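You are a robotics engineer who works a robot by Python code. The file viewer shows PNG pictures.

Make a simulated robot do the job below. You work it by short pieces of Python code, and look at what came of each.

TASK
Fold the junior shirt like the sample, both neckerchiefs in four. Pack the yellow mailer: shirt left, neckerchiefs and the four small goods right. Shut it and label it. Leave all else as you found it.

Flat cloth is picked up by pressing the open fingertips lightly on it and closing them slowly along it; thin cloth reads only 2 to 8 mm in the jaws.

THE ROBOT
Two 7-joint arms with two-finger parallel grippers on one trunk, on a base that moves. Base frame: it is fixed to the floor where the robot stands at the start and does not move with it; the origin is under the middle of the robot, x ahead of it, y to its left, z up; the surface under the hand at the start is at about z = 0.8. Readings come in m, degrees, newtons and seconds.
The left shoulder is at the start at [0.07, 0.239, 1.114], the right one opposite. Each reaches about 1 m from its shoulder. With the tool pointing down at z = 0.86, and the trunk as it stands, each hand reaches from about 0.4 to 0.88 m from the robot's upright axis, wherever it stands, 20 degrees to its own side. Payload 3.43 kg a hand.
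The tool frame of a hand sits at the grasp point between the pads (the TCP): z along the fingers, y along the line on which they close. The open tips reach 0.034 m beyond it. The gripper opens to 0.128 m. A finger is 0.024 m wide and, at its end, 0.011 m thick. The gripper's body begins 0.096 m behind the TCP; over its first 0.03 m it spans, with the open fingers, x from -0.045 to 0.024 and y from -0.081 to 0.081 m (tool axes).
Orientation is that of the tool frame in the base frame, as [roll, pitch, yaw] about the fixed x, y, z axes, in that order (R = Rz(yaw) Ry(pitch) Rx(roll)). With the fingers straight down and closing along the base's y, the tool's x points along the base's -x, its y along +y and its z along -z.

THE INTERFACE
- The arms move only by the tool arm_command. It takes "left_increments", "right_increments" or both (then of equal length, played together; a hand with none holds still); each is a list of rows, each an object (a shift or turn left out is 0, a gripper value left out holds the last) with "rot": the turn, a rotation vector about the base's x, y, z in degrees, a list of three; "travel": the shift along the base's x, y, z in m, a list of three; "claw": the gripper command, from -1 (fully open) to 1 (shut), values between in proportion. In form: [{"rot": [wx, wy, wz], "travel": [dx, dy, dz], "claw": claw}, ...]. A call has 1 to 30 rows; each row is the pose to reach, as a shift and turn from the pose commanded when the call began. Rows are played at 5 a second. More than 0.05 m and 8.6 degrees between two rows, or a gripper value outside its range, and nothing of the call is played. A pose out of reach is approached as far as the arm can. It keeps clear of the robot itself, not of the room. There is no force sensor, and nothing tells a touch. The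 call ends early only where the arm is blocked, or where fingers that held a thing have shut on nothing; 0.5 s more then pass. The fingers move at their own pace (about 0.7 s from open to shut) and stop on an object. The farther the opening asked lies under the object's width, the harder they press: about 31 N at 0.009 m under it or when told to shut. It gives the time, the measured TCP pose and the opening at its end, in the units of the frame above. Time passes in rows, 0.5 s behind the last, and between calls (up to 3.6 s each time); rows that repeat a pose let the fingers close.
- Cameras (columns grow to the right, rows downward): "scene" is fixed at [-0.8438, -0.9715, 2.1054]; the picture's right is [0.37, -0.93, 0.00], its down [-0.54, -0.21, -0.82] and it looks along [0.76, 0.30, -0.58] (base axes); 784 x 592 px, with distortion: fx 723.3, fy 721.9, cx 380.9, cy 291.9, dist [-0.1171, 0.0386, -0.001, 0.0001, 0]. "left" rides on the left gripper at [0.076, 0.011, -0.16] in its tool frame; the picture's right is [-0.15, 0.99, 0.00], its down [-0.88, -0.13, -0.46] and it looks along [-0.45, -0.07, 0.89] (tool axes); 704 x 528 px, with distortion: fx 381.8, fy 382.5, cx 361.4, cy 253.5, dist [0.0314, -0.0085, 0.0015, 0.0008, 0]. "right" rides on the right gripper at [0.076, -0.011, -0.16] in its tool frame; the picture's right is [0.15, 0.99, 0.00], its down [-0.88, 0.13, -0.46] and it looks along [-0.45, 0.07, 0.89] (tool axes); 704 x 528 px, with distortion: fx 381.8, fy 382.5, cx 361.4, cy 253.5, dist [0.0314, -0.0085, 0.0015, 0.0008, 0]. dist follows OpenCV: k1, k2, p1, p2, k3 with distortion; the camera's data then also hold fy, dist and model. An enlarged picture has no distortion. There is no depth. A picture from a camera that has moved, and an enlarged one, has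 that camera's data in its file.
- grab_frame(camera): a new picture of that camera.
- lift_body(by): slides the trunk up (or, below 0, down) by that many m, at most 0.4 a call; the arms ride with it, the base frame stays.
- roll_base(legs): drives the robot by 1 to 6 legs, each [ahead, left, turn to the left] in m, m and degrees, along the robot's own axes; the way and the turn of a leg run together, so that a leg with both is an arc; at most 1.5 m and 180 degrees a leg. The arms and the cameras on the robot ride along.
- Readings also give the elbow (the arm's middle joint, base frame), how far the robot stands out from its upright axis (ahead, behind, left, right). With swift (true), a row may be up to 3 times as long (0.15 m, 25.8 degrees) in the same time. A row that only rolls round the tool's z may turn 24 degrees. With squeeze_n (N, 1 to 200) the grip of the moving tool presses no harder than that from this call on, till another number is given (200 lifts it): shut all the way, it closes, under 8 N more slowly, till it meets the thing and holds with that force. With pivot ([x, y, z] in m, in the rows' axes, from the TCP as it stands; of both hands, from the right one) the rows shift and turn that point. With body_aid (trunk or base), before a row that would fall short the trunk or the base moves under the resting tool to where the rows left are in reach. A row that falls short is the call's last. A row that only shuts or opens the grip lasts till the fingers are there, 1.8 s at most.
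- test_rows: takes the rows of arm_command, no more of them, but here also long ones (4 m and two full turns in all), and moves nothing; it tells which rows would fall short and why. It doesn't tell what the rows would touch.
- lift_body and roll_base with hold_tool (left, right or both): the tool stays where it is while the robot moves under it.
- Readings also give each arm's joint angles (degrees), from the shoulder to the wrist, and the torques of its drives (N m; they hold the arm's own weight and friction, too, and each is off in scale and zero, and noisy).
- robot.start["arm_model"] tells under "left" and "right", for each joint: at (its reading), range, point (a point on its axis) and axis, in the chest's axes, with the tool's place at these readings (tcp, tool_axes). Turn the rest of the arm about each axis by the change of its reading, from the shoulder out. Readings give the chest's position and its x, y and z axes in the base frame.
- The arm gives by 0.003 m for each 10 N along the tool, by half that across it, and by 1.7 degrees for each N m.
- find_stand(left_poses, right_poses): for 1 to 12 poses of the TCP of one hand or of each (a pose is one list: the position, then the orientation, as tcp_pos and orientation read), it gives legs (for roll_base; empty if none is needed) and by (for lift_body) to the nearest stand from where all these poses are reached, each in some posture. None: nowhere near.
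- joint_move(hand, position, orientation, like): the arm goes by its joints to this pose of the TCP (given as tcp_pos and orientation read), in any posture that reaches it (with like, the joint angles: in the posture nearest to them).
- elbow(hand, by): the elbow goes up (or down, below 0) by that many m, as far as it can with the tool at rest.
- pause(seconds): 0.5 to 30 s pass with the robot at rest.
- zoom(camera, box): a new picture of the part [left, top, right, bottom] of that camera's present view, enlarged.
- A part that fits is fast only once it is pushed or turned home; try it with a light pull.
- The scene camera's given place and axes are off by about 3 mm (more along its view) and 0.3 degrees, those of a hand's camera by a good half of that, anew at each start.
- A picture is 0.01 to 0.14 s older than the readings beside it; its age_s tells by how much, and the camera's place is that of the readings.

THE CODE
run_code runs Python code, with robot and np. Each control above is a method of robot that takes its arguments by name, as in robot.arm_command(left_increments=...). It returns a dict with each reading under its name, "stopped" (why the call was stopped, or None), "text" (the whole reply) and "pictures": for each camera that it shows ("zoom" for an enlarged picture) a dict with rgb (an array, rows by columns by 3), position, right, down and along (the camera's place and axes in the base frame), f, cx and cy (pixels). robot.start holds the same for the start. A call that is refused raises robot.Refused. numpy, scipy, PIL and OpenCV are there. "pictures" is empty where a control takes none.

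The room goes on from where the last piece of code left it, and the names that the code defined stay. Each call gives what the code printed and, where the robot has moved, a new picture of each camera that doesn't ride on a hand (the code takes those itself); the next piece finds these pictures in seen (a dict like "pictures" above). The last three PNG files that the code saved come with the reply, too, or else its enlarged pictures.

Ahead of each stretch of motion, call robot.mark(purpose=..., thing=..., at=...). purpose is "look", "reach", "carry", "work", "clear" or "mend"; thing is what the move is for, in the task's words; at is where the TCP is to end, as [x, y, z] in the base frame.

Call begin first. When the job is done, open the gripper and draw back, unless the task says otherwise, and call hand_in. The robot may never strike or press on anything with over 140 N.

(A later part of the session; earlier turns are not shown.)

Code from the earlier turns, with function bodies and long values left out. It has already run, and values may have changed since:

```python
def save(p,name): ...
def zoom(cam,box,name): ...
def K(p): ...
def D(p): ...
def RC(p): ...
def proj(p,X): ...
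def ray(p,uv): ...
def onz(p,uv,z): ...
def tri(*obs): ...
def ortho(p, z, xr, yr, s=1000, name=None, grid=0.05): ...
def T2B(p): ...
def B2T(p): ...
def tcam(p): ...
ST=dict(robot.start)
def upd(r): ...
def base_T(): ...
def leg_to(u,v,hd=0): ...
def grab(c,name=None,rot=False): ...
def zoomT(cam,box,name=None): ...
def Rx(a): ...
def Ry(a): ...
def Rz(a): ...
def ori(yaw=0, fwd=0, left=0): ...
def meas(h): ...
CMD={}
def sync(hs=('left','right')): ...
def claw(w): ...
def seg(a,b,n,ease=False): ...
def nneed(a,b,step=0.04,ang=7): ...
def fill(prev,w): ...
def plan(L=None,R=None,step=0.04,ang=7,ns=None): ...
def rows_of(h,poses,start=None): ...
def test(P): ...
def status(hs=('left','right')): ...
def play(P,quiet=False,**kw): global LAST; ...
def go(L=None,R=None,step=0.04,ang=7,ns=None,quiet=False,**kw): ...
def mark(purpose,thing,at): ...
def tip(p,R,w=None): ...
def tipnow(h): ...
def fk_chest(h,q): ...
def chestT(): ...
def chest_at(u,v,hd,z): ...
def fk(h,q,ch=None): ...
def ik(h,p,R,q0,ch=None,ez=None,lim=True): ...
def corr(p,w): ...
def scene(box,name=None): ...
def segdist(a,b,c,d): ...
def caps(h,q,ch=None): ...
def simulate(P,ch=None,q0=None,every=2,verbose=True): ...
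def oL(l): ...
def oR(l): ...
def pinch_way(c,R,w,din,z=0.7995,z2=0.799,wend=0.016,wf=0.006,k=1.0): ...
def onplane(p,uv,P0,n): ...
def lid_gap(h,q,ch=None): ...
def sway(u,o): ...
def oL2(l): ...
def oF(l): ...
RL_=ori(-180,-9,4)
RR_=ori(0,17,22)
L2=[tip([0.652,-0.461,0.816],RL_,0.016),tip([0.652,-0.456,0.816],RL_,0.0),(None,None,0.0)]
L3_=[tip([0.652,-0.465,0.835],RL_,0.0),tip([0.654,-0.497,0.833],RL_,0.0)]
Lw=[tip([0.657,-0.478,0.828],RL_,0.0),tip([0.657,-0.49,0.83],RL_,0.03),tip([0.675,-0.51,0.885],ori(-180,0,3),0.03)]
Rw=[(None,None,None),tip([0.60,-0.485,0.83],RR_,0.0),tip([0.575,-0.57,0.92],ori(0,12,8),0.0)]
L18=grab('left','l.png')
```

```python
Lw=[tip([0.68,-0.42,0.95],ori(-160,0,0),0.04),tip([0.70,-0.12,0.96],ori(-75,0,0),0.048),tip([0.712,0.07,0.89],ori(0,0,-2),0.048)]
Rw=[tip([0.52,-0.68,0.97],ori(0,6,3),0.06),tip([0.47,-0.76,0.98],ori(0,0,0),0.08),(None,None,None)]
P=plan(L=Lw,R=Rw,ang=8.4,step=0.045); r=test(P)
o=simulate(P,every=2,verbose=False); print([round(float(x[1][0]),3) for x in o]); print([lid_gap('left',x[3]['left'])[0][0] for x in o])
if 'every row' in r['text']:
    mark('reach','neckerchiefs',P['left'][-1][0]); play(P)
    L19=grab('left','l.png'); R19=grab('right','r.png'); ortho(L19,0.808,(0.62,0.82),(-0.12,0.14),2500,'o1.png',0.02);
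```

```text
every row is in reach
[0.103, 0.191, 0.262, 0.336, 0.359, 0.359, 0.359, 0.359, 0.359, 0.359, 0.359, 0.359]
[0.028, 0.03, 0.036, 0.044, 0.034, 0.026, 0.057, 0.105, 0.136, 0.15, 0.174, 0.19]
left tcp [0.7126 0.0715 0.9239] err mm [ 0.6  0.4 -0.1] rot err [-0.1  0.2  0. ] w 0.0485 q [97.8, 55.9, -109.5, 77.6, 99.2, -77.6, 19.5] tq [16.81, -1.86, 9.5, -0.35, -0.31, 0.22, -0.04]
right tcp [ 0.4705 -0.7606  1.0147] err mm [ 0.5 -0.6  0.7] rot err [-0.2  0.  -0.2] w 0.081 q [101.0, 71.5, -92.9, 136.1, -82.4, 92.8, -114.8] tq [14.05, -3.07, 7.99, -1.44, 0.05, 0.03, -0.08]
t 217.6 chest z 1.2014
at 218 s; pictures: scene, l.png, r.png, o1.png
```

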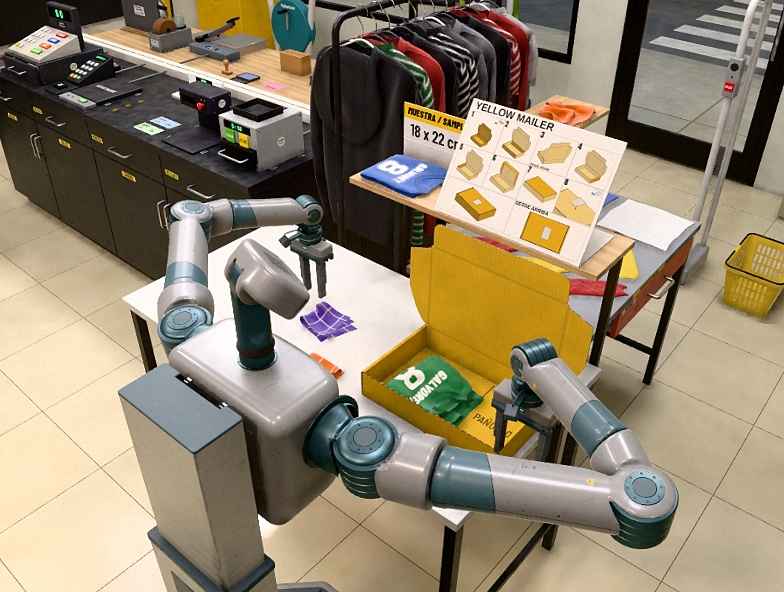

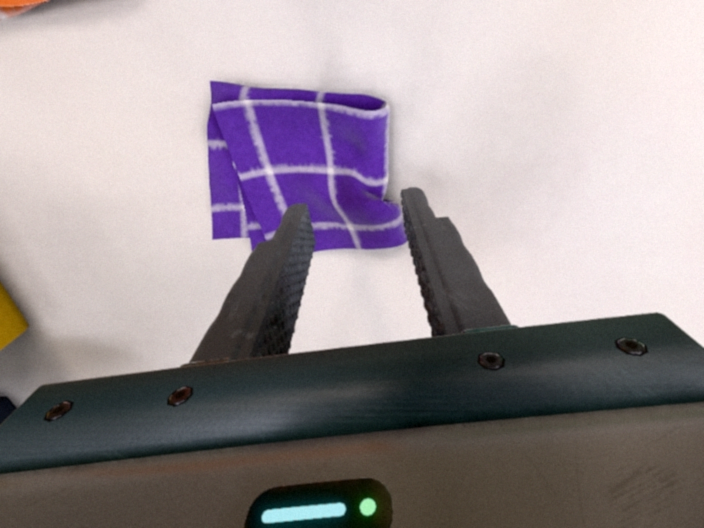

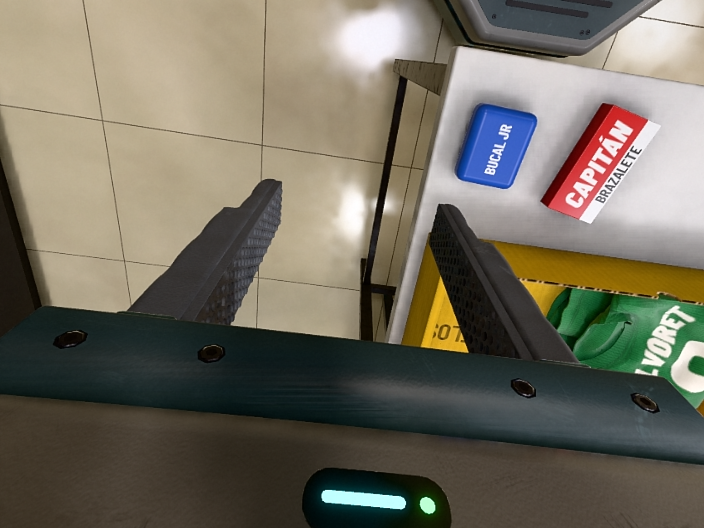

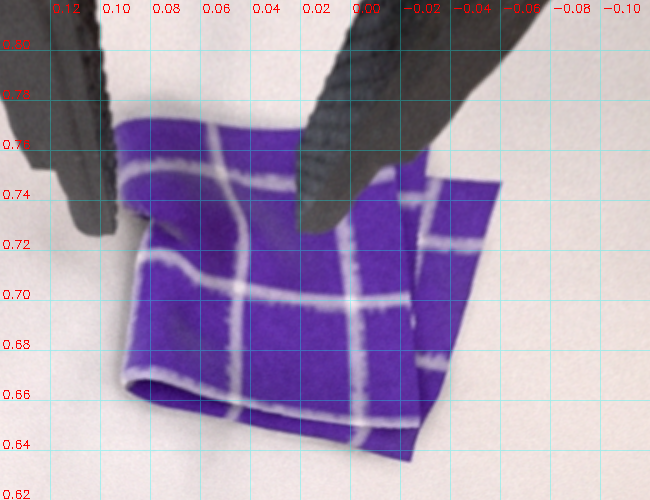

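```python
status()
import inspect
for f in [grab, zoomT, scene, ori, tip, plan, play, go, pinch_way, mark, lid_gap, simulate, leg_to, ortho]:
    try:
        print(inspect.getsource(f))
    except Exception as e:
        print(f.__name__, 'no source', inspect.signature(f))
pL=grab('left','L_a'); pR=grab('right','R_a'); pS=grab('scene','S_a')
```

```text
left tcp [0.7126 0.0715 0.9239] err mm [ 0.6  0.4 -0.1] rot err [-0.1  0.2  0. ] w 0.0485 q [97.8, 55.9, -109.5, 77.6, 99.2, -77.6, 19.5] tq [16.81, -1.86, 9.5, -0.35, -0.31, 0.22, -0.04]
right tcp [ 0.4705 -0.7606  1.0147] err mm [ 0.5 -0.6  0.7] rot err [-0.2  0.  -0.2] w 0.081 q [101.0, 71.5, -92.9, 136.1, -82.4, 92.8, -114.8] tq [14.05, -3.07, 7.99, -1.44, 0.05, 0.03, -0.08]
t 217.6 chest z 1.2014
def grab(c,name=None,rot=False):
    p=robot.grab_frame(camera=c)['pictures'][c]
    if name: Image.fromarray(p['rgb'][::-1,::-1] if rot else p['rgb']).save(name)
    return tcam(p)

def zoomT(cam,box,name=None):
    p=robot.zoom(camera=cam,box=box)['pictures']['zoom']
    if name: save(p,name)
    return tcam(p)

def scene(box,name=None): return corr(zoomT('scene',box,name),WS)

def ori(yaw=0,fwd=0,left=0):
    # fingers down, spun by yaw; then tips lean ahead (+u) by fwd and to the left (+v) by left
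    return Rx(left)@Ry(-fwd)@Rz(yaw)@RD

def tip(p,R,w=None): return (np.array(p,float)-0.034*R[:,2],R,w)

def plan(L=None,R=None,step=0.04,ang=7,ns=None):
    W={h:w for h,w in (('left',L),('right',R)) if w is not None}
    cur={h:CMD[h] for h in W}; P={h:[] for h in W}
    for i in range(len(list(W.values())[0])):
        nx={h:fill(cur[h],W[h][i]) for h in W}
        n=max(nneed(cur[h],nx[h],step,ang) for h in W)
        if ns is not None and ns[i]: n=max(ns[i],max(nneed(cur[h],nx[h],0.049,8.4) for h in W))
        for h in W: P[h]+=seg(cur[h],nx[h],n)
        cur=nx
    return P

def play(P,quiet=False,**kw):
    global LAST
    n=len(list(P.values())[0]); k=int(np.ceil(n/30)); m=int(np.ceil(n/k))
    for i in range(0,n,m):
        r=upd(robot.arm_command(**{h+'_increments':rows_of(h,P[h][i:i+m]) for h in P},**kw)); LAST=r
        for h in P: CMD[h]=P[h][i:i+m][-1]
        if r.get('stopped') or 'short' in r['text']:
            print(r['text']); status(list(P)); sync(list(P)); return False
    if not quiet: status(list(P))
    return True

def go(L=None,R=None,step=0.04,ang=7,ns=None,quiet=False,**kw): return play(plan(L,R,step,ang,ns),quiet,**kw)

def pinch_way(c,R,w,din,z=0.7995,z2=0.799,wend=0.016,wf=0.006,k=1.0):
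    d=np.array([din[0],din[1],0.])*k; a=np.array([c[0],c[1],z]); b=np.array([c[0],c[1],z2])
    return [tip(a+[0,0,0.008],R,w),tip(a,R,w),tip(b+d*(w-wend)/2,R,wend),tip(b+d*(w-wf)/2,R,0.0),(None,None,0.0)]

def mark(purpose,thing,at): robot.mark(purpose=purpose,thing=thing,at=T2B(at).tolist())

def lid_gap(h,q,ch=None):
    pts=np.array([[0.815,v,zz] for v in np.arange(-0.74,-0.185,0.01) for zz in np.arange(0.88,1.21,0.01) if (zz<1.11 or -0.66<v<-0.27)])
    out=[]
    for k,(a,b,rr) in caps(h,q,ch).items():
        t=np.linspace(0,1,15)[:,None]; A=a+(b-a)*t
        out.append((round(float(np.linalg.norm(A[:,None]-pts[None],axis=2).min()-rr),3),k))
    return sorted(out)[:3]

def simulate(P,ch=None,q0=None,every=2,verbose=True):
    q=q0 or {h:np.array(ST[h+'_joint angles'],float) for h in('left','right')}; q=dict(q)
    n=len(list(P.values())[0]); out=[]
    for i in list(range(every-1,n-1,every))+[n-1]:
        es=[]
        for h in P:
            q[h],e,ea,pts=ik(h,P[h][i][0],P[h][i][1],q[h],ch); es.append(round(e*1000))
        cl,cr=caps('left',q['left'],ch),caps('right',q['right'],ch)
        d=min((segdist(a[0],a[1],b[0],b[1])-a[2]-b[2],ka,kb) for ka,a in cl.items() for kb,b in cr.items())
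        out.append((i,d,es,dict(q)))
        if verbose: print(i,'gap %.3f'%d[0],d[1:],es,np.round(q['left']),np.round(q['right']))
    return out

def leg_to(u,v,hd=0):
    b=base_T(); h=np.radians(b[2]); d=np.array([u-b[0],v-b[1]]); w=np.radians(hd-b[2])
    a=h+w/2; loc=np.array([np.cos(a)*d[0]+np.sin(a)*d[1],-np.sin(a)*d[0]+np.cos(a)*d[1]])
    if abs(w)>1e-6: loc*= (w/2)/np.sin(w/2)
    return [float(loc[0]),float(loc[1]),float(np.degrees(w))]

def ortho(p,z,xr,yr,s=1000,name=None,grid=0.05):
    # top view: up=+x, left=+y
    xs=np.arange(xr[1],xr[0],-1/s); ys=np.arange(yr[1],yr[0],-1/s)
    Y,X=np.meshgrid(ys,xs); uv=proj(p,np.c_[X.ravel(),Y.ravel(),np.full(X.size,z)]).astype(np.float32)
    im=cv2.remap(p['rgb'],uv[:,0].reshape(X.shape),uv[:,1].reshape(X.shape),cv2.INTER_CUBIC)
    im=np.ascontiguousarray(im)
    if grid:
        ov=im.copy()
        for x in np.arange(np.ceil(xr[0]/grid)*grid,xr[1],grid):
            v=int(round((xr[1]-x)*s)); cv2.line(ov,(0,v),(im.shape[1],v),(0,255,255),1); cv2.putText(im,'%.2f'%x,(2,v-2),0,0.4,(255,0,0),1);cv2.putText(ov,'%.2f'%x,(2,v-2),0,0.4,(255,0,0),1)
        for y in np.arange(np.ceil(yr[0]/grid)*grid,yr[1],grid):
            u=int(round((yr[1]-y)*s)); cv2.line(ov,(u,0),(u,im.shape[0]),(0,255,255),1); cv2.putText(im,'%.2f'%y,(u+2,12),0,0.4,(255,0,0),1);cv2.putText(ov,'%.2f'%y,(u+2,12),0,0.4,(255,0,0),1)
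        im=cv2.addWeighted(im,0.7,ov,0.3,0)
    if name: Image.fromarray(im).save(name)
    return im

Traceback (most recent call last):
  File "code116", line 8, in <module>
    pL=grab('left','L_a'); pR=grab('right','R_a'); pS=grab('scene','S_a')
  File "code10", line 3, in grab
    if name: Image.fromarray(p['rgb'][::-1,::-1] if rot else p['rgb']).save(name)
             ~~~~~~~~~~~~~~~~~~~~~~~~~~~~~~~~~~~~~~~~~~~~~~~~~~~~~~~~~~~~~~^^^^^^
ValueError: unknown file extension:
at 218 s; pictures: none, as the robot has not moved
```

```python
pL=grab('left','L_a.png'); pR=grab('right','R_a.png'); pS=grab('scene','S_a.png')
```

```text
at 218 s; pictures: L_a.png, R_a.png, S_a.png
```

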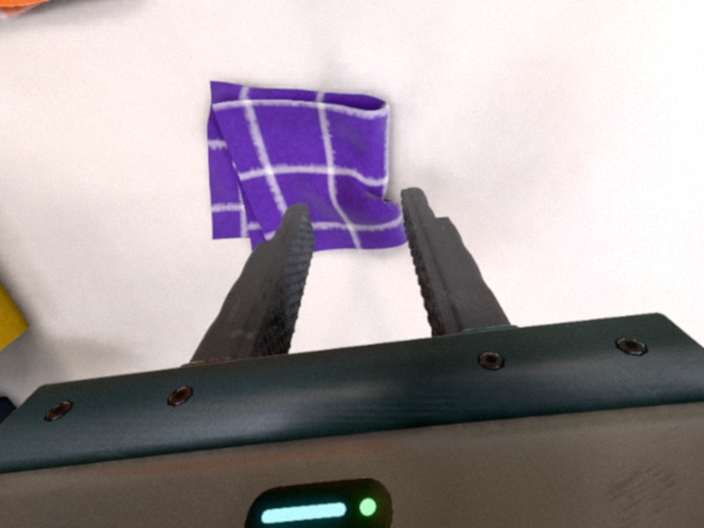

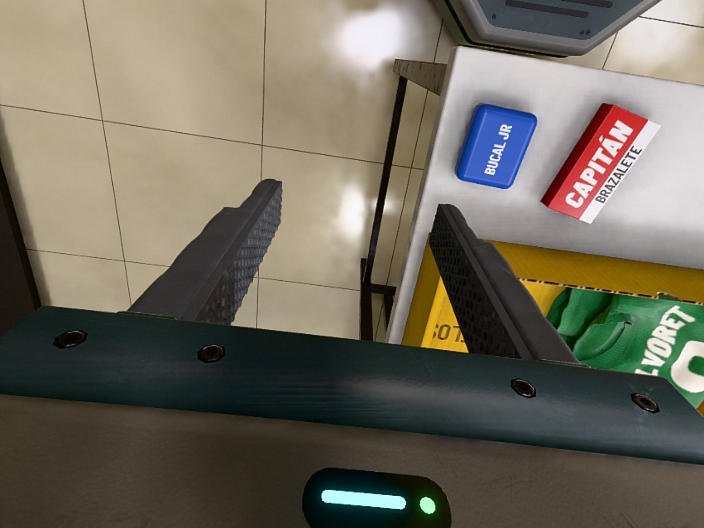

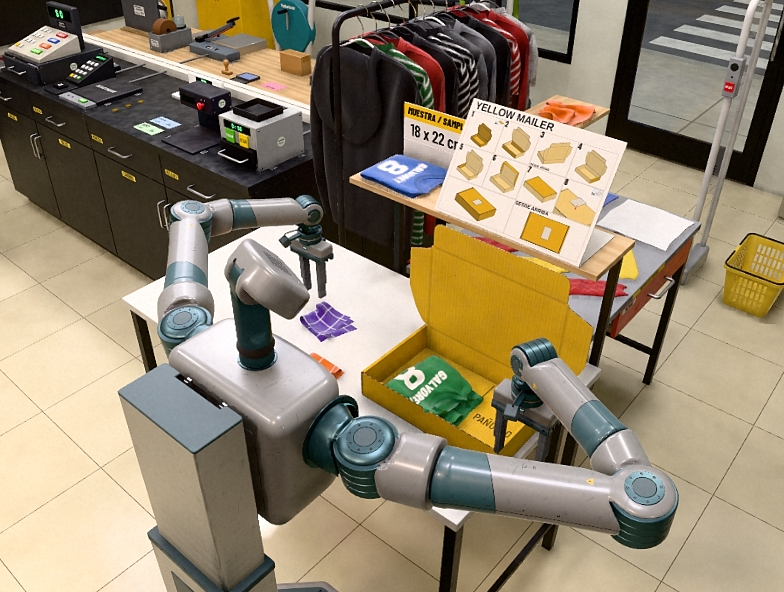

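```python
z1=scene([350,300,620,500],'Z1.png'); z2=scene([420,85,640,275],'Z2.png'); z3=zoomT('left',[150,40,460,280],'Z3.png')
```

```text
at 218 s; pictures: Z1.png, Z2.png, Z3.png
```

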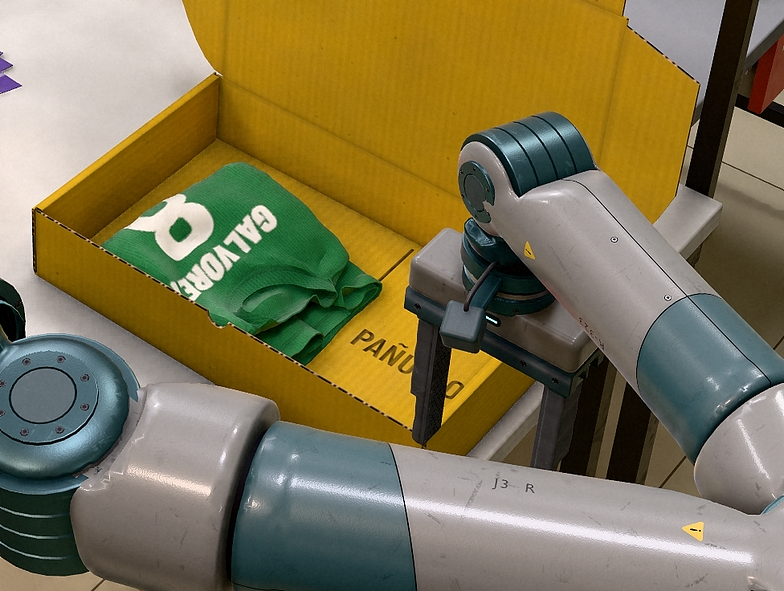

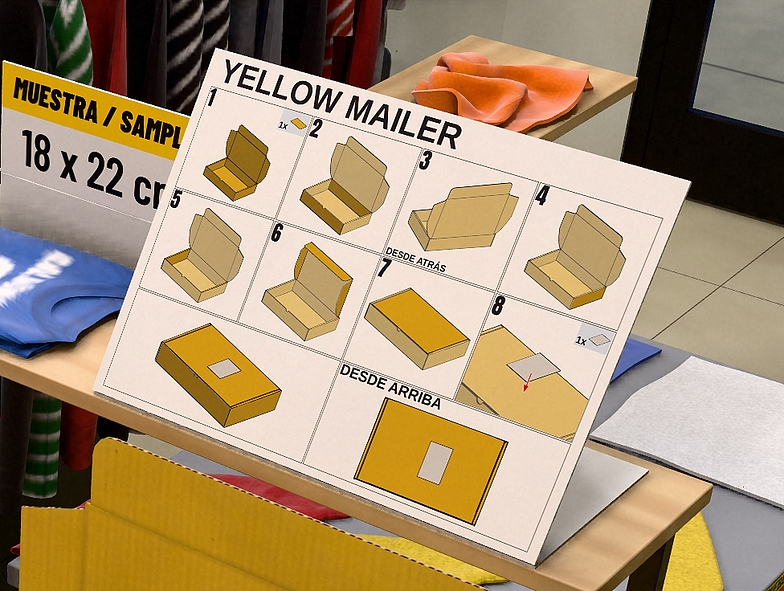

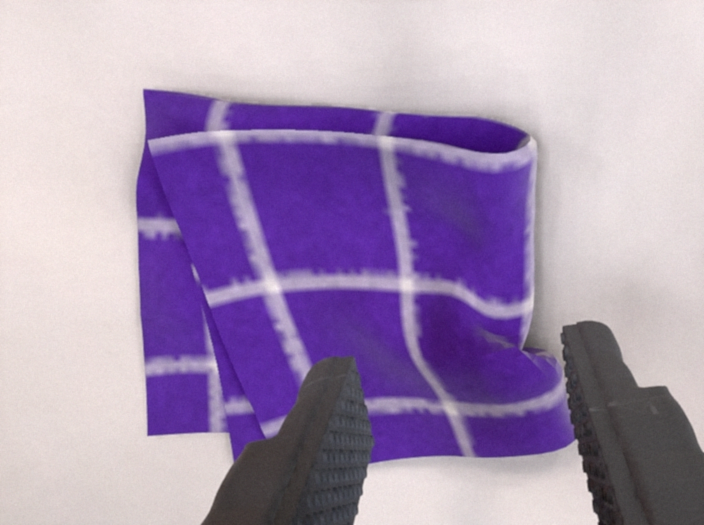

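```python
ortho(z3,0.806,(0.61,0.80),(-0.08,0.13),3500,'O1.png',0.02)
print(CMD['left'][0],CMD['left'][2])
```

```text
[0.712  0.0712 0.924 ] 0.048
at 218 s; pictures: O1.png
```

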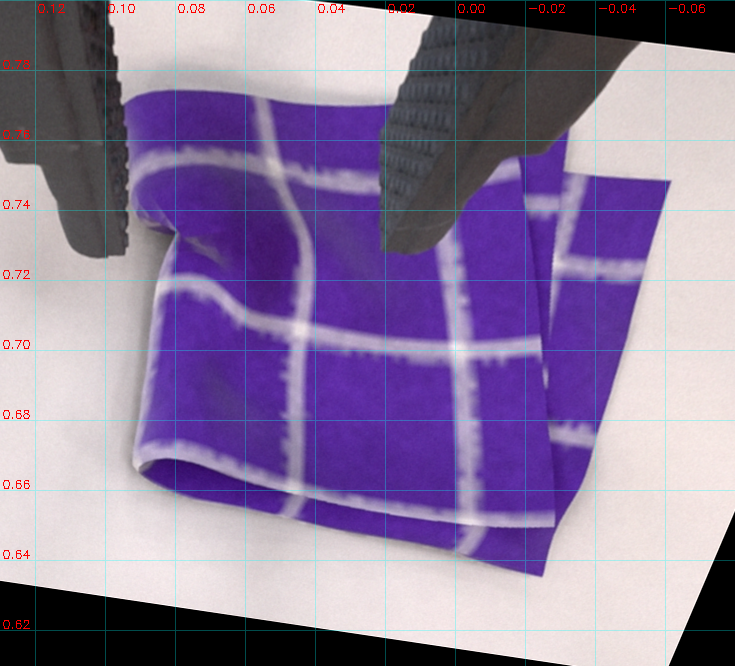

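```python
R0=ori(0,0,-2)
W1=pinch_way([0.708,0.0755],R0,0.048,[0,-1],z=0.799,z2=0.7985)
Wl=[tip([0.710,0.035,0.86],ori(0,0,-2),0.0),tip([0.715,-0.03,0.97],ori(0,2,-2),0.0)]
Wc=[tip([0.725,-0.16,1.025],ori(0,5,-4)),tip([0.735,-0.50,1.015],ori(0,6,-10)),tip([0.738,-0.63,0.97],ori(0,5,-12)),tip([0.738,-0.648,0.925],ori(0,4,-13)),tip([0.738,-0.548,0.815],ori(0,2,-22))]
P=plan(L=W1+Wl+Wc,ns=[1,2,5,1,1]+[None]*7)
print(len(P['left']))
o=simulate(P,every=3,verbose=False)
for i,d,es,q in o: print(i,'%.3f'%d[0],d[1:],es,lid_gap('left',q['left'])[:2],np.round(q['left']))
```

```text
40
2 0.359 ('upper', 'upper') [0] [(0.197, 'body'), (0.245, 'fore')] [  89.   54. -111.   74.   98.  -69.   18.]
5 0.359 ('upper', 'upper') [0] [(0.191, 'body'), (0.239, 'fore')] [  89.   54. -111.   75.   97.  -68.   19.]
8 0.359 ('upper', 'upper') [0] [(0.182, 'body'), (0.23, 'fore')] [  89.   53. -111.   76.   97.  -68.   20.]
11 0.359 ('upper', 'upper') [0] [(0.169, 'body'), (0.216, 'fore')] [  92.   54. -111.   78.   97.  -71.   23.]
14 0.359 ('upper', 'upper') [0] [(0.132, 'body'), (0.178, 'wrist')] [ 100.   53. -109.   85.   98.  -78.   29.]
17 0.359 ('upper', 'upper') [0] [(0.092, 'body'), (0.141, 'wrist')] [ 106.   49. -107.   89.  101.  -82.   38.]
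20 0.359 ('upper', 'upper') [0] [(0.077, 'fing'), (0.081, 'body')] [ 108.   41. -105.   91.  102.  -81.   48.]
23 0.359 ('upper', 'upper') [0] [(0.052, 'body'), (0.061, 'wrist')] [ 107.   31. -103.   90.  103.  -78.   57.]
26 0.302 ('body', 'body') [0] [(0.049, 'body'), (0.055, 'wrist')] [ 105.   19. -102.   85.  103.  -75.   64.]
29 0.231 ('body', 'body') [0] [(0.047, 'body'), (0.052, 'wrist')] [ 104.    6. -100.   75.  104.  -74.   67.]
32 0.163 ('cam', 'body') [0] [(0.042, 'body'), (0.048, 'wrist')] [ 100.   -6. -100.   61.  104.  -72.   66.]
35 0.135 ('cam', 'body') [0] [(0.038, 'body'), (0.043, 'wrist')] [  94.  -14. -101.   50.  103.  -70.   62.]
38 0.225 ('cam', 'body') [0] [(0.034, 'body'), (0.038, 'wrist')] [  87.    1. -102.   65.  100.  -59.   62.]
39 0.261 ('cam', 'body') [0] [(0.033, 'body'), (0.036, 'wrist')] [  84.    5. -102.   67.   99.  -55.   59.]
at 218 s; pictures: none, as the robot has not moved
```

```python
mark('reach','purple neckerchief',[0.708,0.055,0.833])
ok=go(L=W1,ns=[2,2,5,1,1])
print(ST['left_opening'] if 'left_opening' in ST else [k for k in ST])
pL=grab('left','L_b.png')
```

```text
left tcp [0.7085 0.0562 0.8361] err mm [0.5 0.6 3.6] rot err [-0.1 -0.2  0.1] w 0.0074 q [90.0, 54.0, -111.0, 77.2, 96.8, -68.4, 21.3] tq [13.66, -1.5, 7.68, 0.21, 0.01, 0.38, -0.1]
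t 220.1 chest z 1.2009
['stopped', 'text', 'time_s', 'left_tcp_pos', 'left_orientation', 'left_width', 'left_joint angles', 'left_joint torques', 'left_elbow', 'right_tcp_pos', 'right_orientation', 'right_width', 'right_joint angles', 'right_joint torques', 'right_elbow', 'trunk travel left (down, up)', 'robot x, y, heading', 'stands out', 'chest position', 'chest axes', 'pictures', 'arm_model', "left joints allow a turn about the tool's z of", "right joints allow a turn about the tool's z of"]
at 220 s; pictures: scene, L_b.png
```

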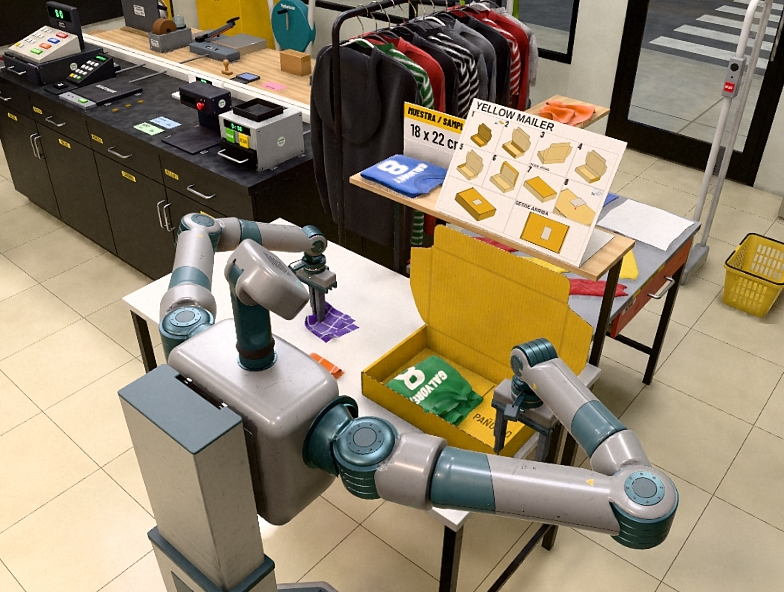

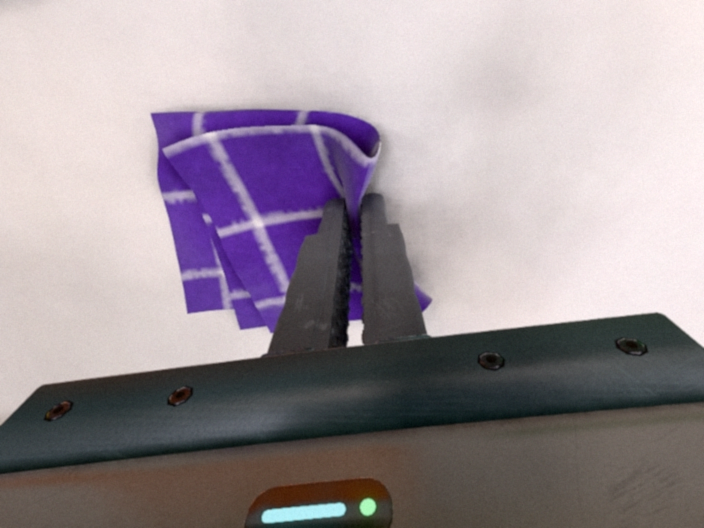

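```python
mark('carry','purple neckerchief',[0.738,-0.535,0.847])
ok=go(L=Wl)
pL=grab('left','L_c.png'); z=scene([270,230,420,380],'Z1.png')
```

```text
left tcp [ 0.7144 -0.0298  1.0038] err mm [ 0.6 -0.9 -0.2] rot err [0.  0.2 0. ] w 0.0026 q [105.4, 51.5, -107.9, 87.9, 100.3, -81.9, 34.1] tq [17.02, -2.81, 10.26, -0.9, -0.28, 0.28, -0.08]
t 222.0 chest z 1.2003
at 223 s; pictures: scene, L_c.png, Z1.png
```

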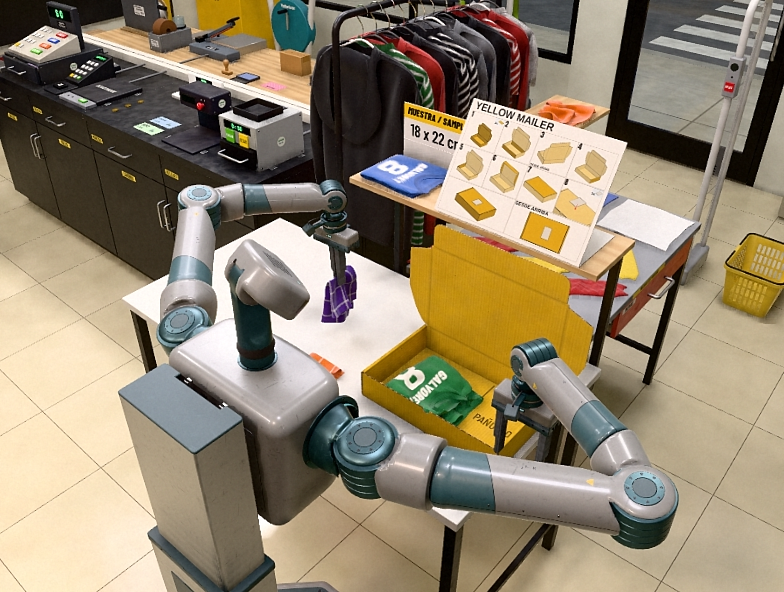

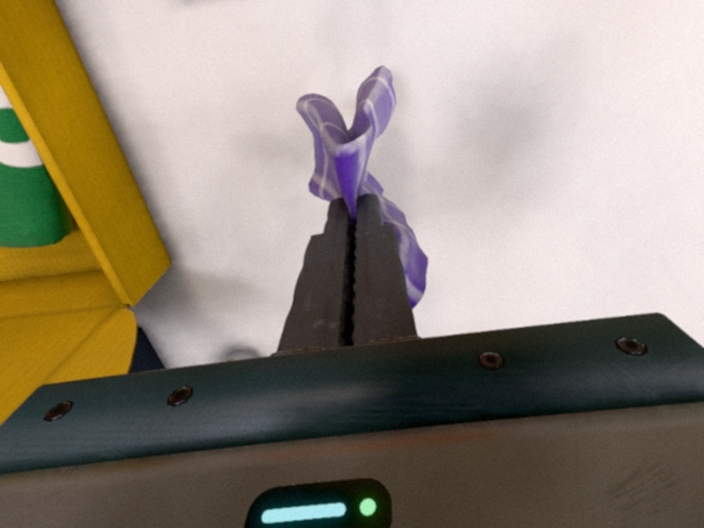

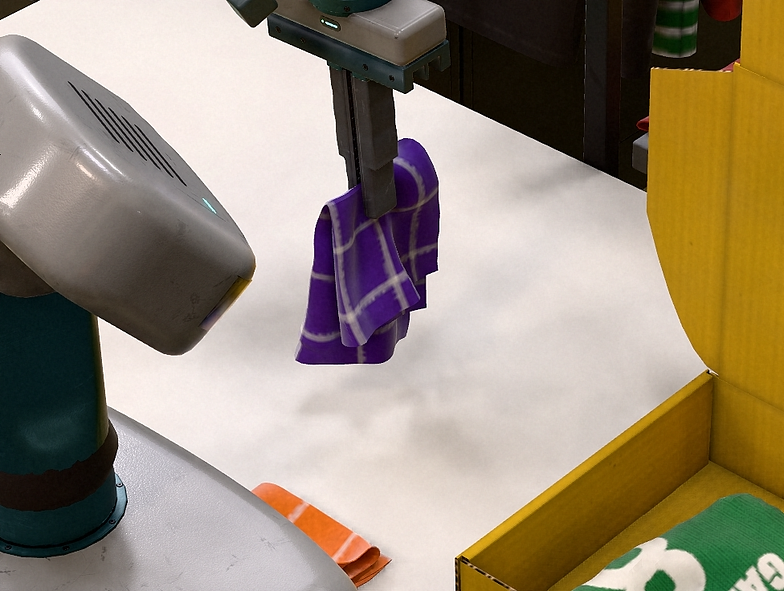

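```python
print(tri((z,(297,362)),(pL,(385,67))))
print(tri((z,(345,346)),(pL,(300,98))))
for uv in [(297,362),(385,362),(345,346),(418,300),(437,270)]:
    print(uv,[np.round(onplane(z,uv,np.array([0.71,v,0.9]),np.array([0,1.,0])),3) for v in(-0.05,-0.03,-0.01)])
```

```text
(array([ 0.6524, -0.0095,  0.856 ]), [1.4741362026852538, 1.633421202869299])
(array([ 0.6557, -0.0633,  0.8968]), [5.825568835135958, 6.702726696994267])
(297, 362) [array([ 0.615, -0.05 ,  0.898]), array([ 0.634, -0.03 ,  0.877]), array([ 0.653, -0.01 ,  0.856])]
(385, 362) [array([ 0.703, -0.05 ,  0.847]), array([ 0.724, -0.03 ,  0.825]), array([ 0.745, -0.01 ,  0.803])]
(345, 346) [array([ 0.663, -0.05 ,  0.884]), array([ 0.683, -0.03 ,  0.863]), array([ 0.703, -0.01 ,  0.842])]
(418, 300) [array([ 0.74 , -0.05 ,  0.882]), array([ 0.762, -0.03 ,  0.861]), array([ 0.783, -0.01 ,  0.839])]
(437, 270) [array([ 0.761, -0.05 ,  0.897]), array([ 0.783, -0.03 ,  0.876]), array([ 0.805, -0.01 ,  0.855])]
at 223 s; pictures: none, as the robot has not moved
```

```python
Wc=[tip([0.725,-0.16,1.02],ori(0,4,-3)),tip([0.735,-0.48,1.01],ori(0,5,-6)),tip([0.738,-0.585,0.975],ori(0,4,-9)),tip([0.738,-0.615,0.94],ori(0,3,-12)),tip([0.738,-0.643,0.928],ori(0,2,-19))]
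P=plan(L=Wc,ns=[None,None,4,3,3])
r=test(P); print(r['text'][:200])
if 'every row' in r['text']: ok=play(P)
pL=grab('left','L_c.png'); z=scene([400,300,580,480],'Z1.png'); pR=grab('right','R_c.png')
```

```text
every row is in reach
every row is in reach
left tcp [ 0.7366 -0.6318  0.9597] err mm [-0.2  0.1 -0.4] rot err [-0.1  0.1  0. ] w 0.0026 q [92.7, -8.0, -98.3, 56.4, 104.2, -66.1, 62.0] tq [21.24, 0.18, 8.78, -0.25, -0.23, 0.49, 0.0]
t 229.1 chest z 1.2003
at 229 s; pictures: scene, L_c.png, Z1.png, R_c.png
```

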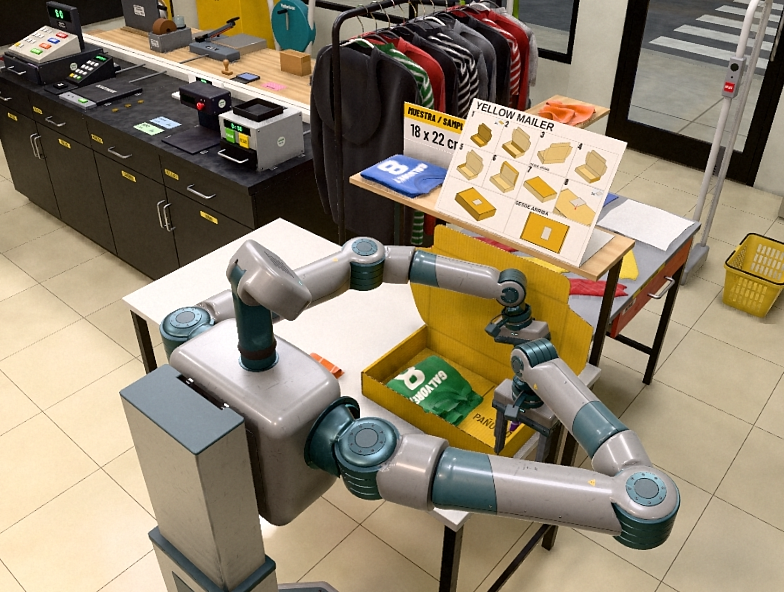

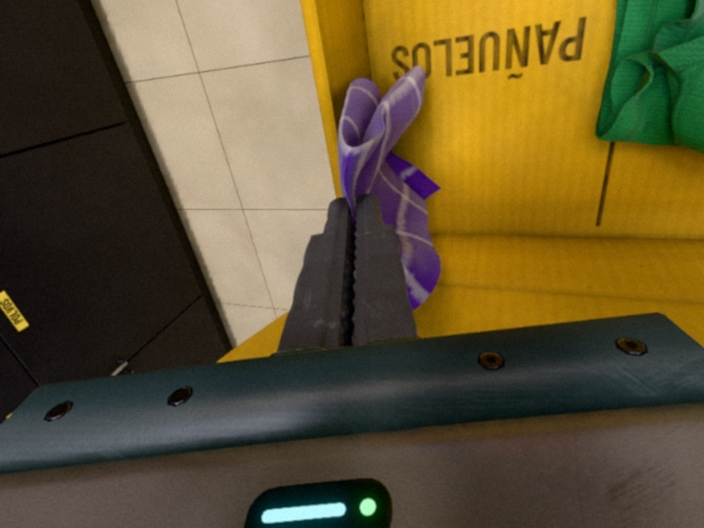

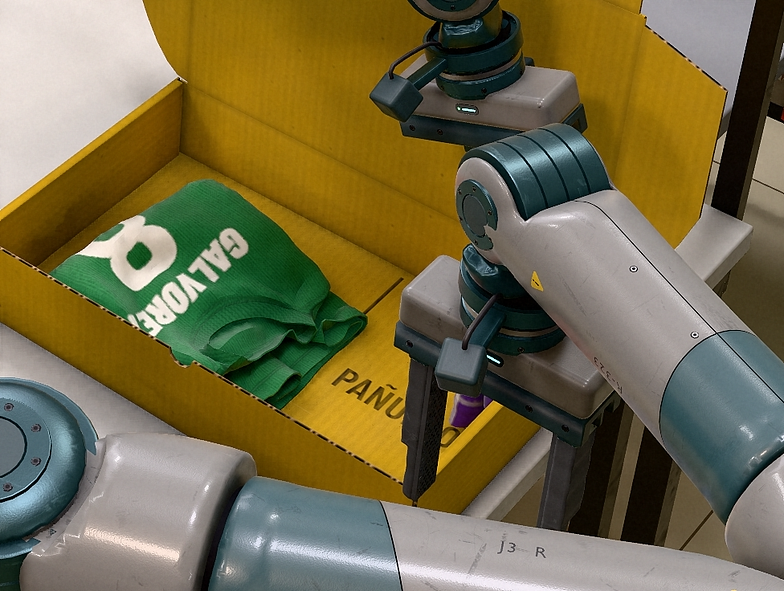

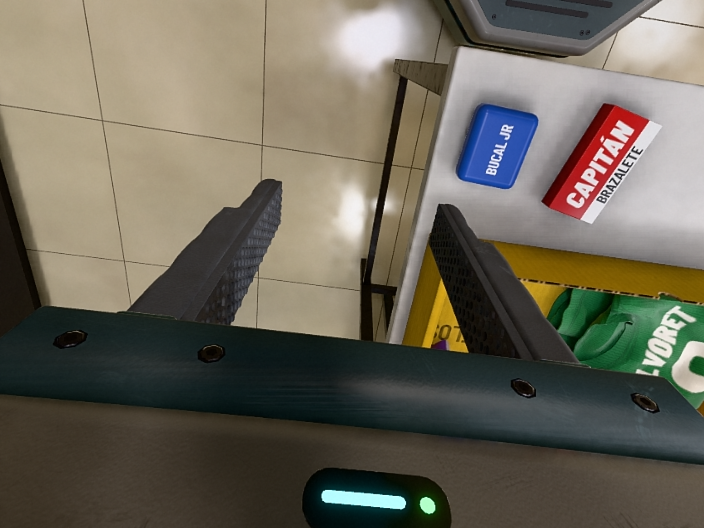

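```python
zz=zoomT('left',[260,20,560,245],'Z2.png')
for uv in [(420,67),(440,188),(425,200),(362,80)]:
    print(uv,[np.round(onz(pL,uv,h),3) for h in (0.805,0.82,0.84)])
for uv in [(597,135),(600,225),(368,0),(380,130),(440,235)]: print(uv,np.round(onz(pL,uv,0.805),3))
```

```text
(420, 67) [array([ 0.678, -0.632,  0.805]), array([ 0.677, -0.629,  0.82 ]), array([ 0.675, -0.625,  0.84 ])]
(440, 188) [array([ 0.769, -0.622,  0.805]), array([ 0.763, -0.619,  0.82 ]), array([ 0.755, -0.616,  0.84 ])]
(425, 200) [array([ 0.779, -0.635,  0.805]), array([ 0.773, -0.632,  0.82 ]), array([ 0.765, -0.627,  0.84 ])]
(362, 80) [array([ 0.681, -0.677,  0.805]), array([ 0.68 , -0.671,  0.82 ]), array([ 0.678, -0.664,  0.84 ])]
(597, 135) [ 0.734 -0.516  0.805]
(600, 225) [ 0.801 -0.506  0.805]
(368, 0) [ 0.633 -0.665  0.805]
(380, 130) [ 0.719 -0.667  0.805]
(440, 235) [ 0.812 -0.624  0.805]
at 229 s; pictures: Z2.png
```

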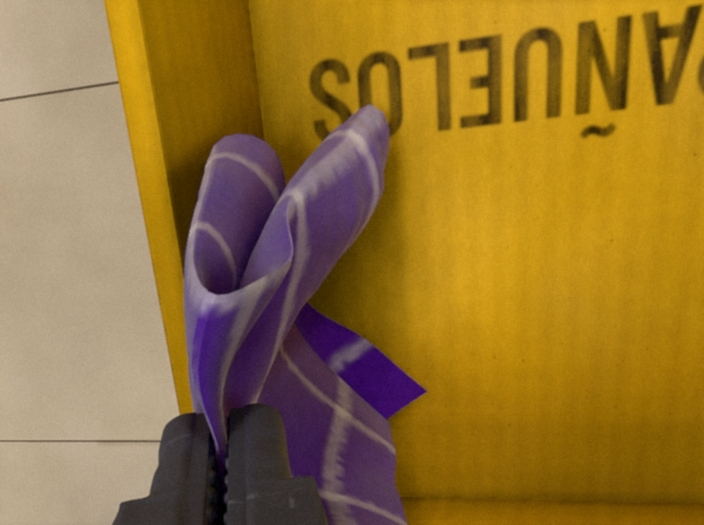

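```python
Wd=[tip([0.738,-0.622,0.910],ori(0,2,-21)),tip([0.738,-0.585,0.880],ori(0,1,-23)),tip([0.738,-0.556,0.842],ori(0,0,-24)),tip([0.738,-0.546,0.818],ori(0,0,-24))]
P=plan(L=Wd,ns=[2,3,3,2])
r=test(P)
if 'every row' in r['text']: ok=play(P)
pL=grab('left','L_c.png'); z=scene([400,300,580,480],'Z1.png'); zz=zoomT('left',[100,20,560,365],'Z2.png')
```

```text
every row is in reach
left tcp [ 0.7382 -0.5321  0.8489] err mm [ 0.2  0.  -0.2] rot err [-0.  -0.1 -0.2] w 0.0026 q [83.2, 6.1, -100.5, 67.5, 101.1, -56.2, 56.3] tq [21.24, -0.63, 9.26, 0.96, -0.21, 0.53, 0.03]
t 231.7 chest z 1.2004
at 232 s; pictures: scene, L_c.png, Z1.png, Z2.png
```

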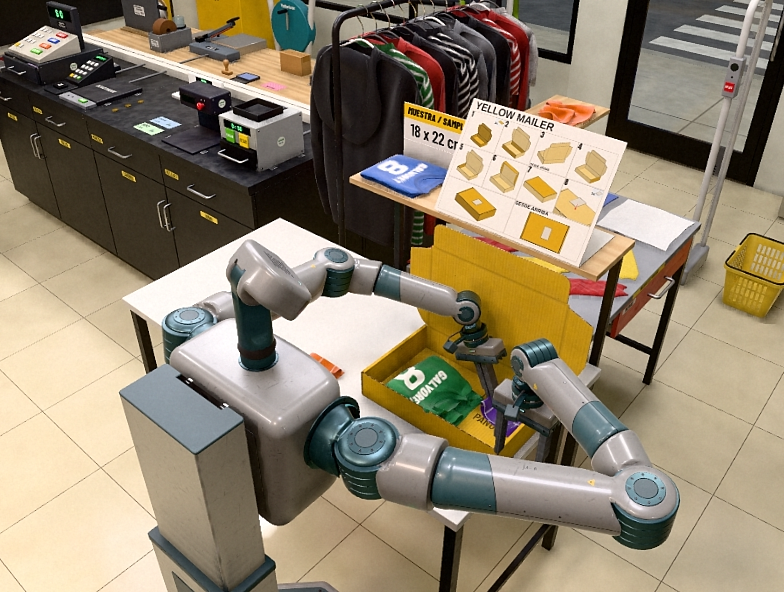

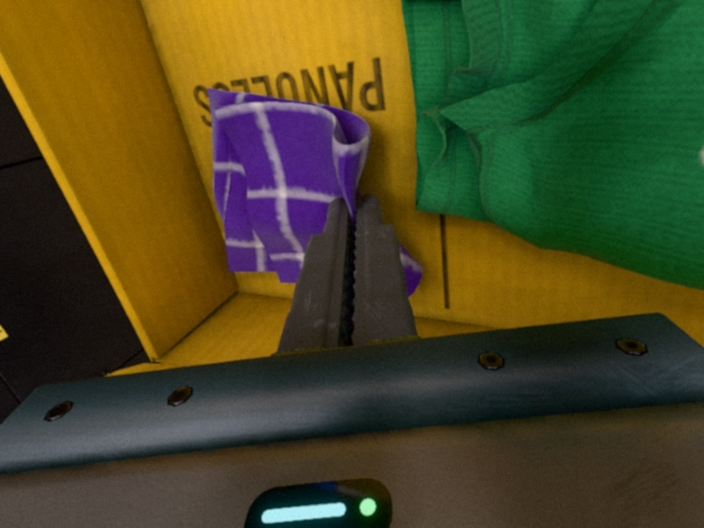

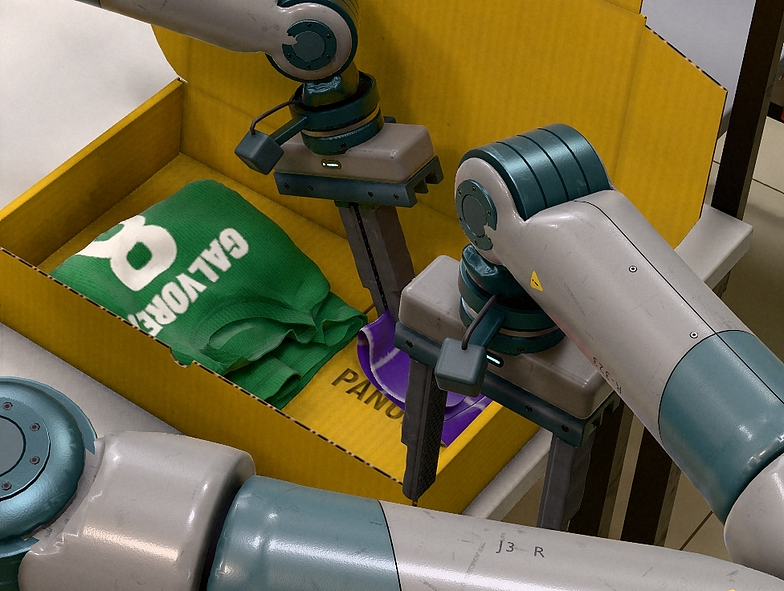

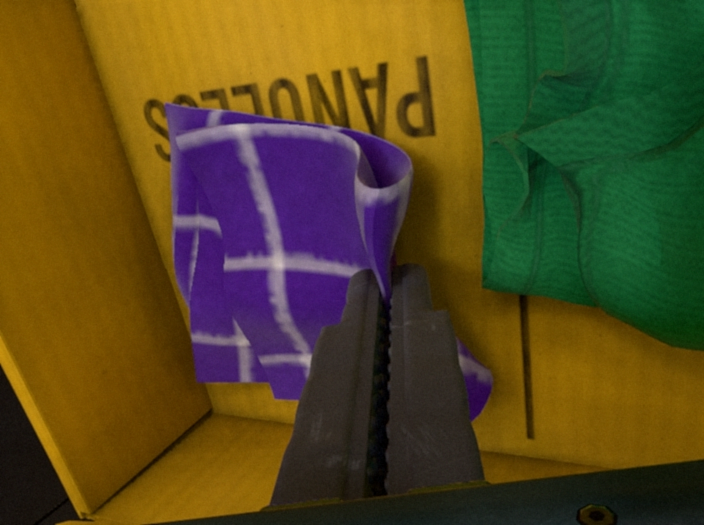

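```python
mark('clear','purple neckerchief',[0.73,-0.48,0.93])
Wd=[tip([0.738,-0.538,0.814],ori(0,0,-28),0.0),tip([0.738,-0.528,0.820],ori(0,0,-28),0.028),tip([0.738,-0.508,0.852],ori(0,0,-26),0.032),tip([0.725,-0.48,0.905],ori(0,0,-18),0.04)]
P=plan(L=Wd,ns=[2,3,2,2])
r=test(P)
if 'every row' in r['text']: ok=play(P)
pL=grab('left','L_c.png'); z=scene([400,300,580,480],'Z1.png'); ortho(pL,0.808,(0.54,0.83),(-0.70,-0.44),2500,'O1.png',0.02)
```

```text
every row is in reach
left tcp [ 0.7252 -0.469   0.937 ] err mm [ 0.2  0.5 -0.3] rot err [-0. -0. -0.] w 0.0403 q [93.1, 13.2, -101.0, 79.0, 103.2, -64.2, 62.1] tq [21.16, -0.72, 10.3, -0.3, -0.11, 0.39, -0.09]
t 234.1 chest z 1.2
at 234 s; pictures: scene, L_c.png, Z1.png, O1.png
```

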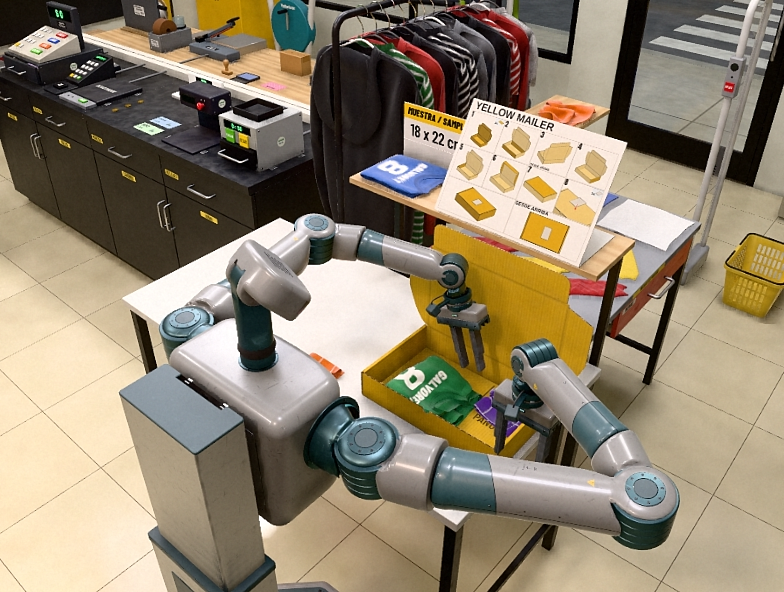

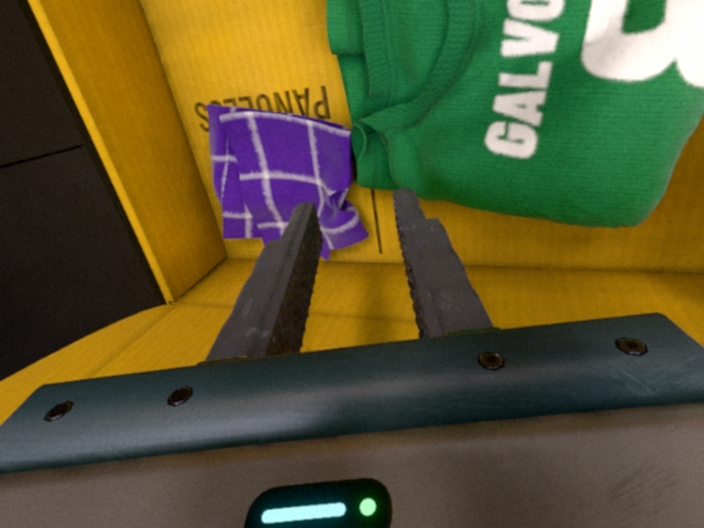

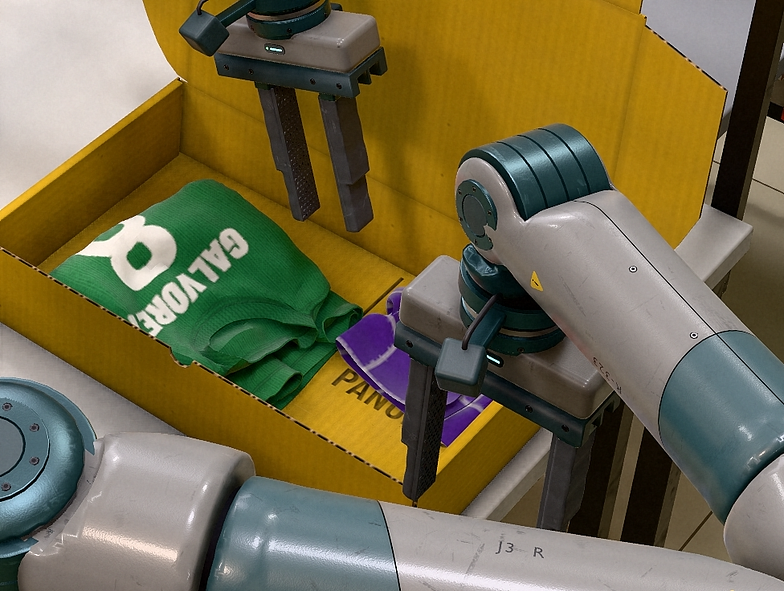

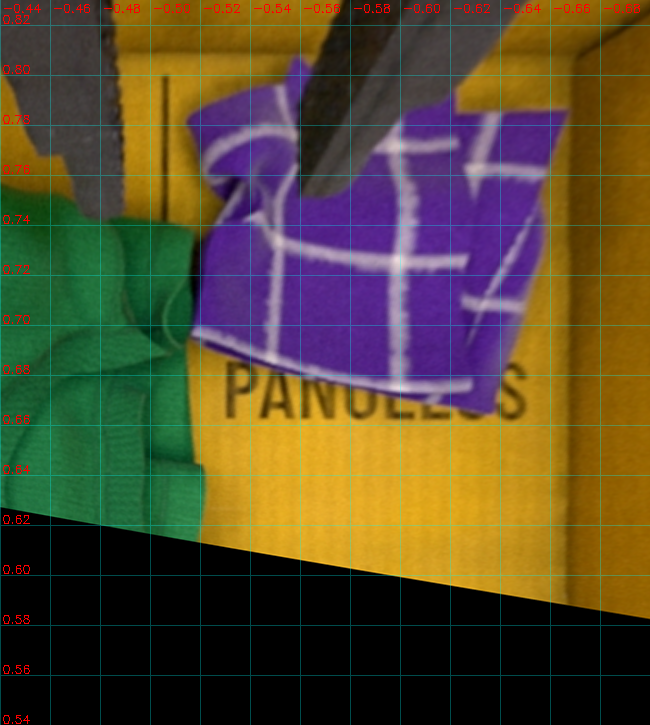

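```python
zz=zoomT('left',[195,90,415,280],'Z2.png')
```

```text
at 234 s; pictures: Z2.png
```

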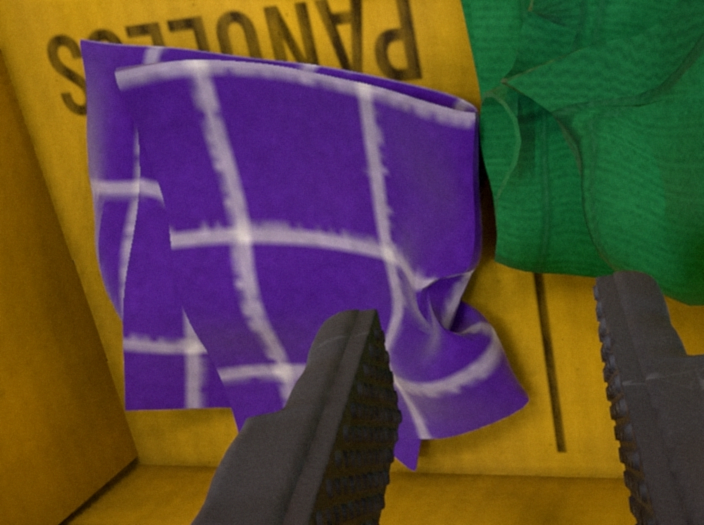

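```python
mark('reach','orange neckerchief',[0.52,-0.08,0.833])
ok=go(L=[tip([0.705,-0.41,0.93],ori(0,0,-14),0.044)])
zz=zoomT('left',[130,90,350,290],'Z2.png'); ortho(zz,0.808,(0.64,0.83),(-0.70,-0.48),3200,'O1.png',0.02)
ok=go(L=[tip([0.62,-0.24,0.935],ori(0,0,-7),0.048),tip([0.535,-0.09,0.895],ori(0,0,-2),0.048)])
pL=grab('left','L_c.png')
```

```text
left tcp [ 0.7053 -0.4012  0.9634] err mm [0.3 0.6 0.4] rot err [-0.1  0.3  0.1] w 0.0444 q [97.3, 20.7, -102.2, 87.9, 103.6, -67.9, 63.8] tq [19.94, -0.49, 10.13, -0.36, -0.34, 0.47, 0.02]
t 235.4 chest z 1.1997
left tcp [ 0.5345 -0.0877  0.929 ] err mm [-0.5  1.2  0. ] rot err [-0.4  0.  -0.1] w 0.0474 q [104.1, 63.0, -113.3, 125.0, 90.1, -75.4, 60.1] tq [12.08, -3.25, 8.94, 0.41, -0.2, 0.18, -0.01]
t 237.9 chest z 1.1975
at 238 s; pictures: scene, Z2.png, O1.png, L_c.png
```

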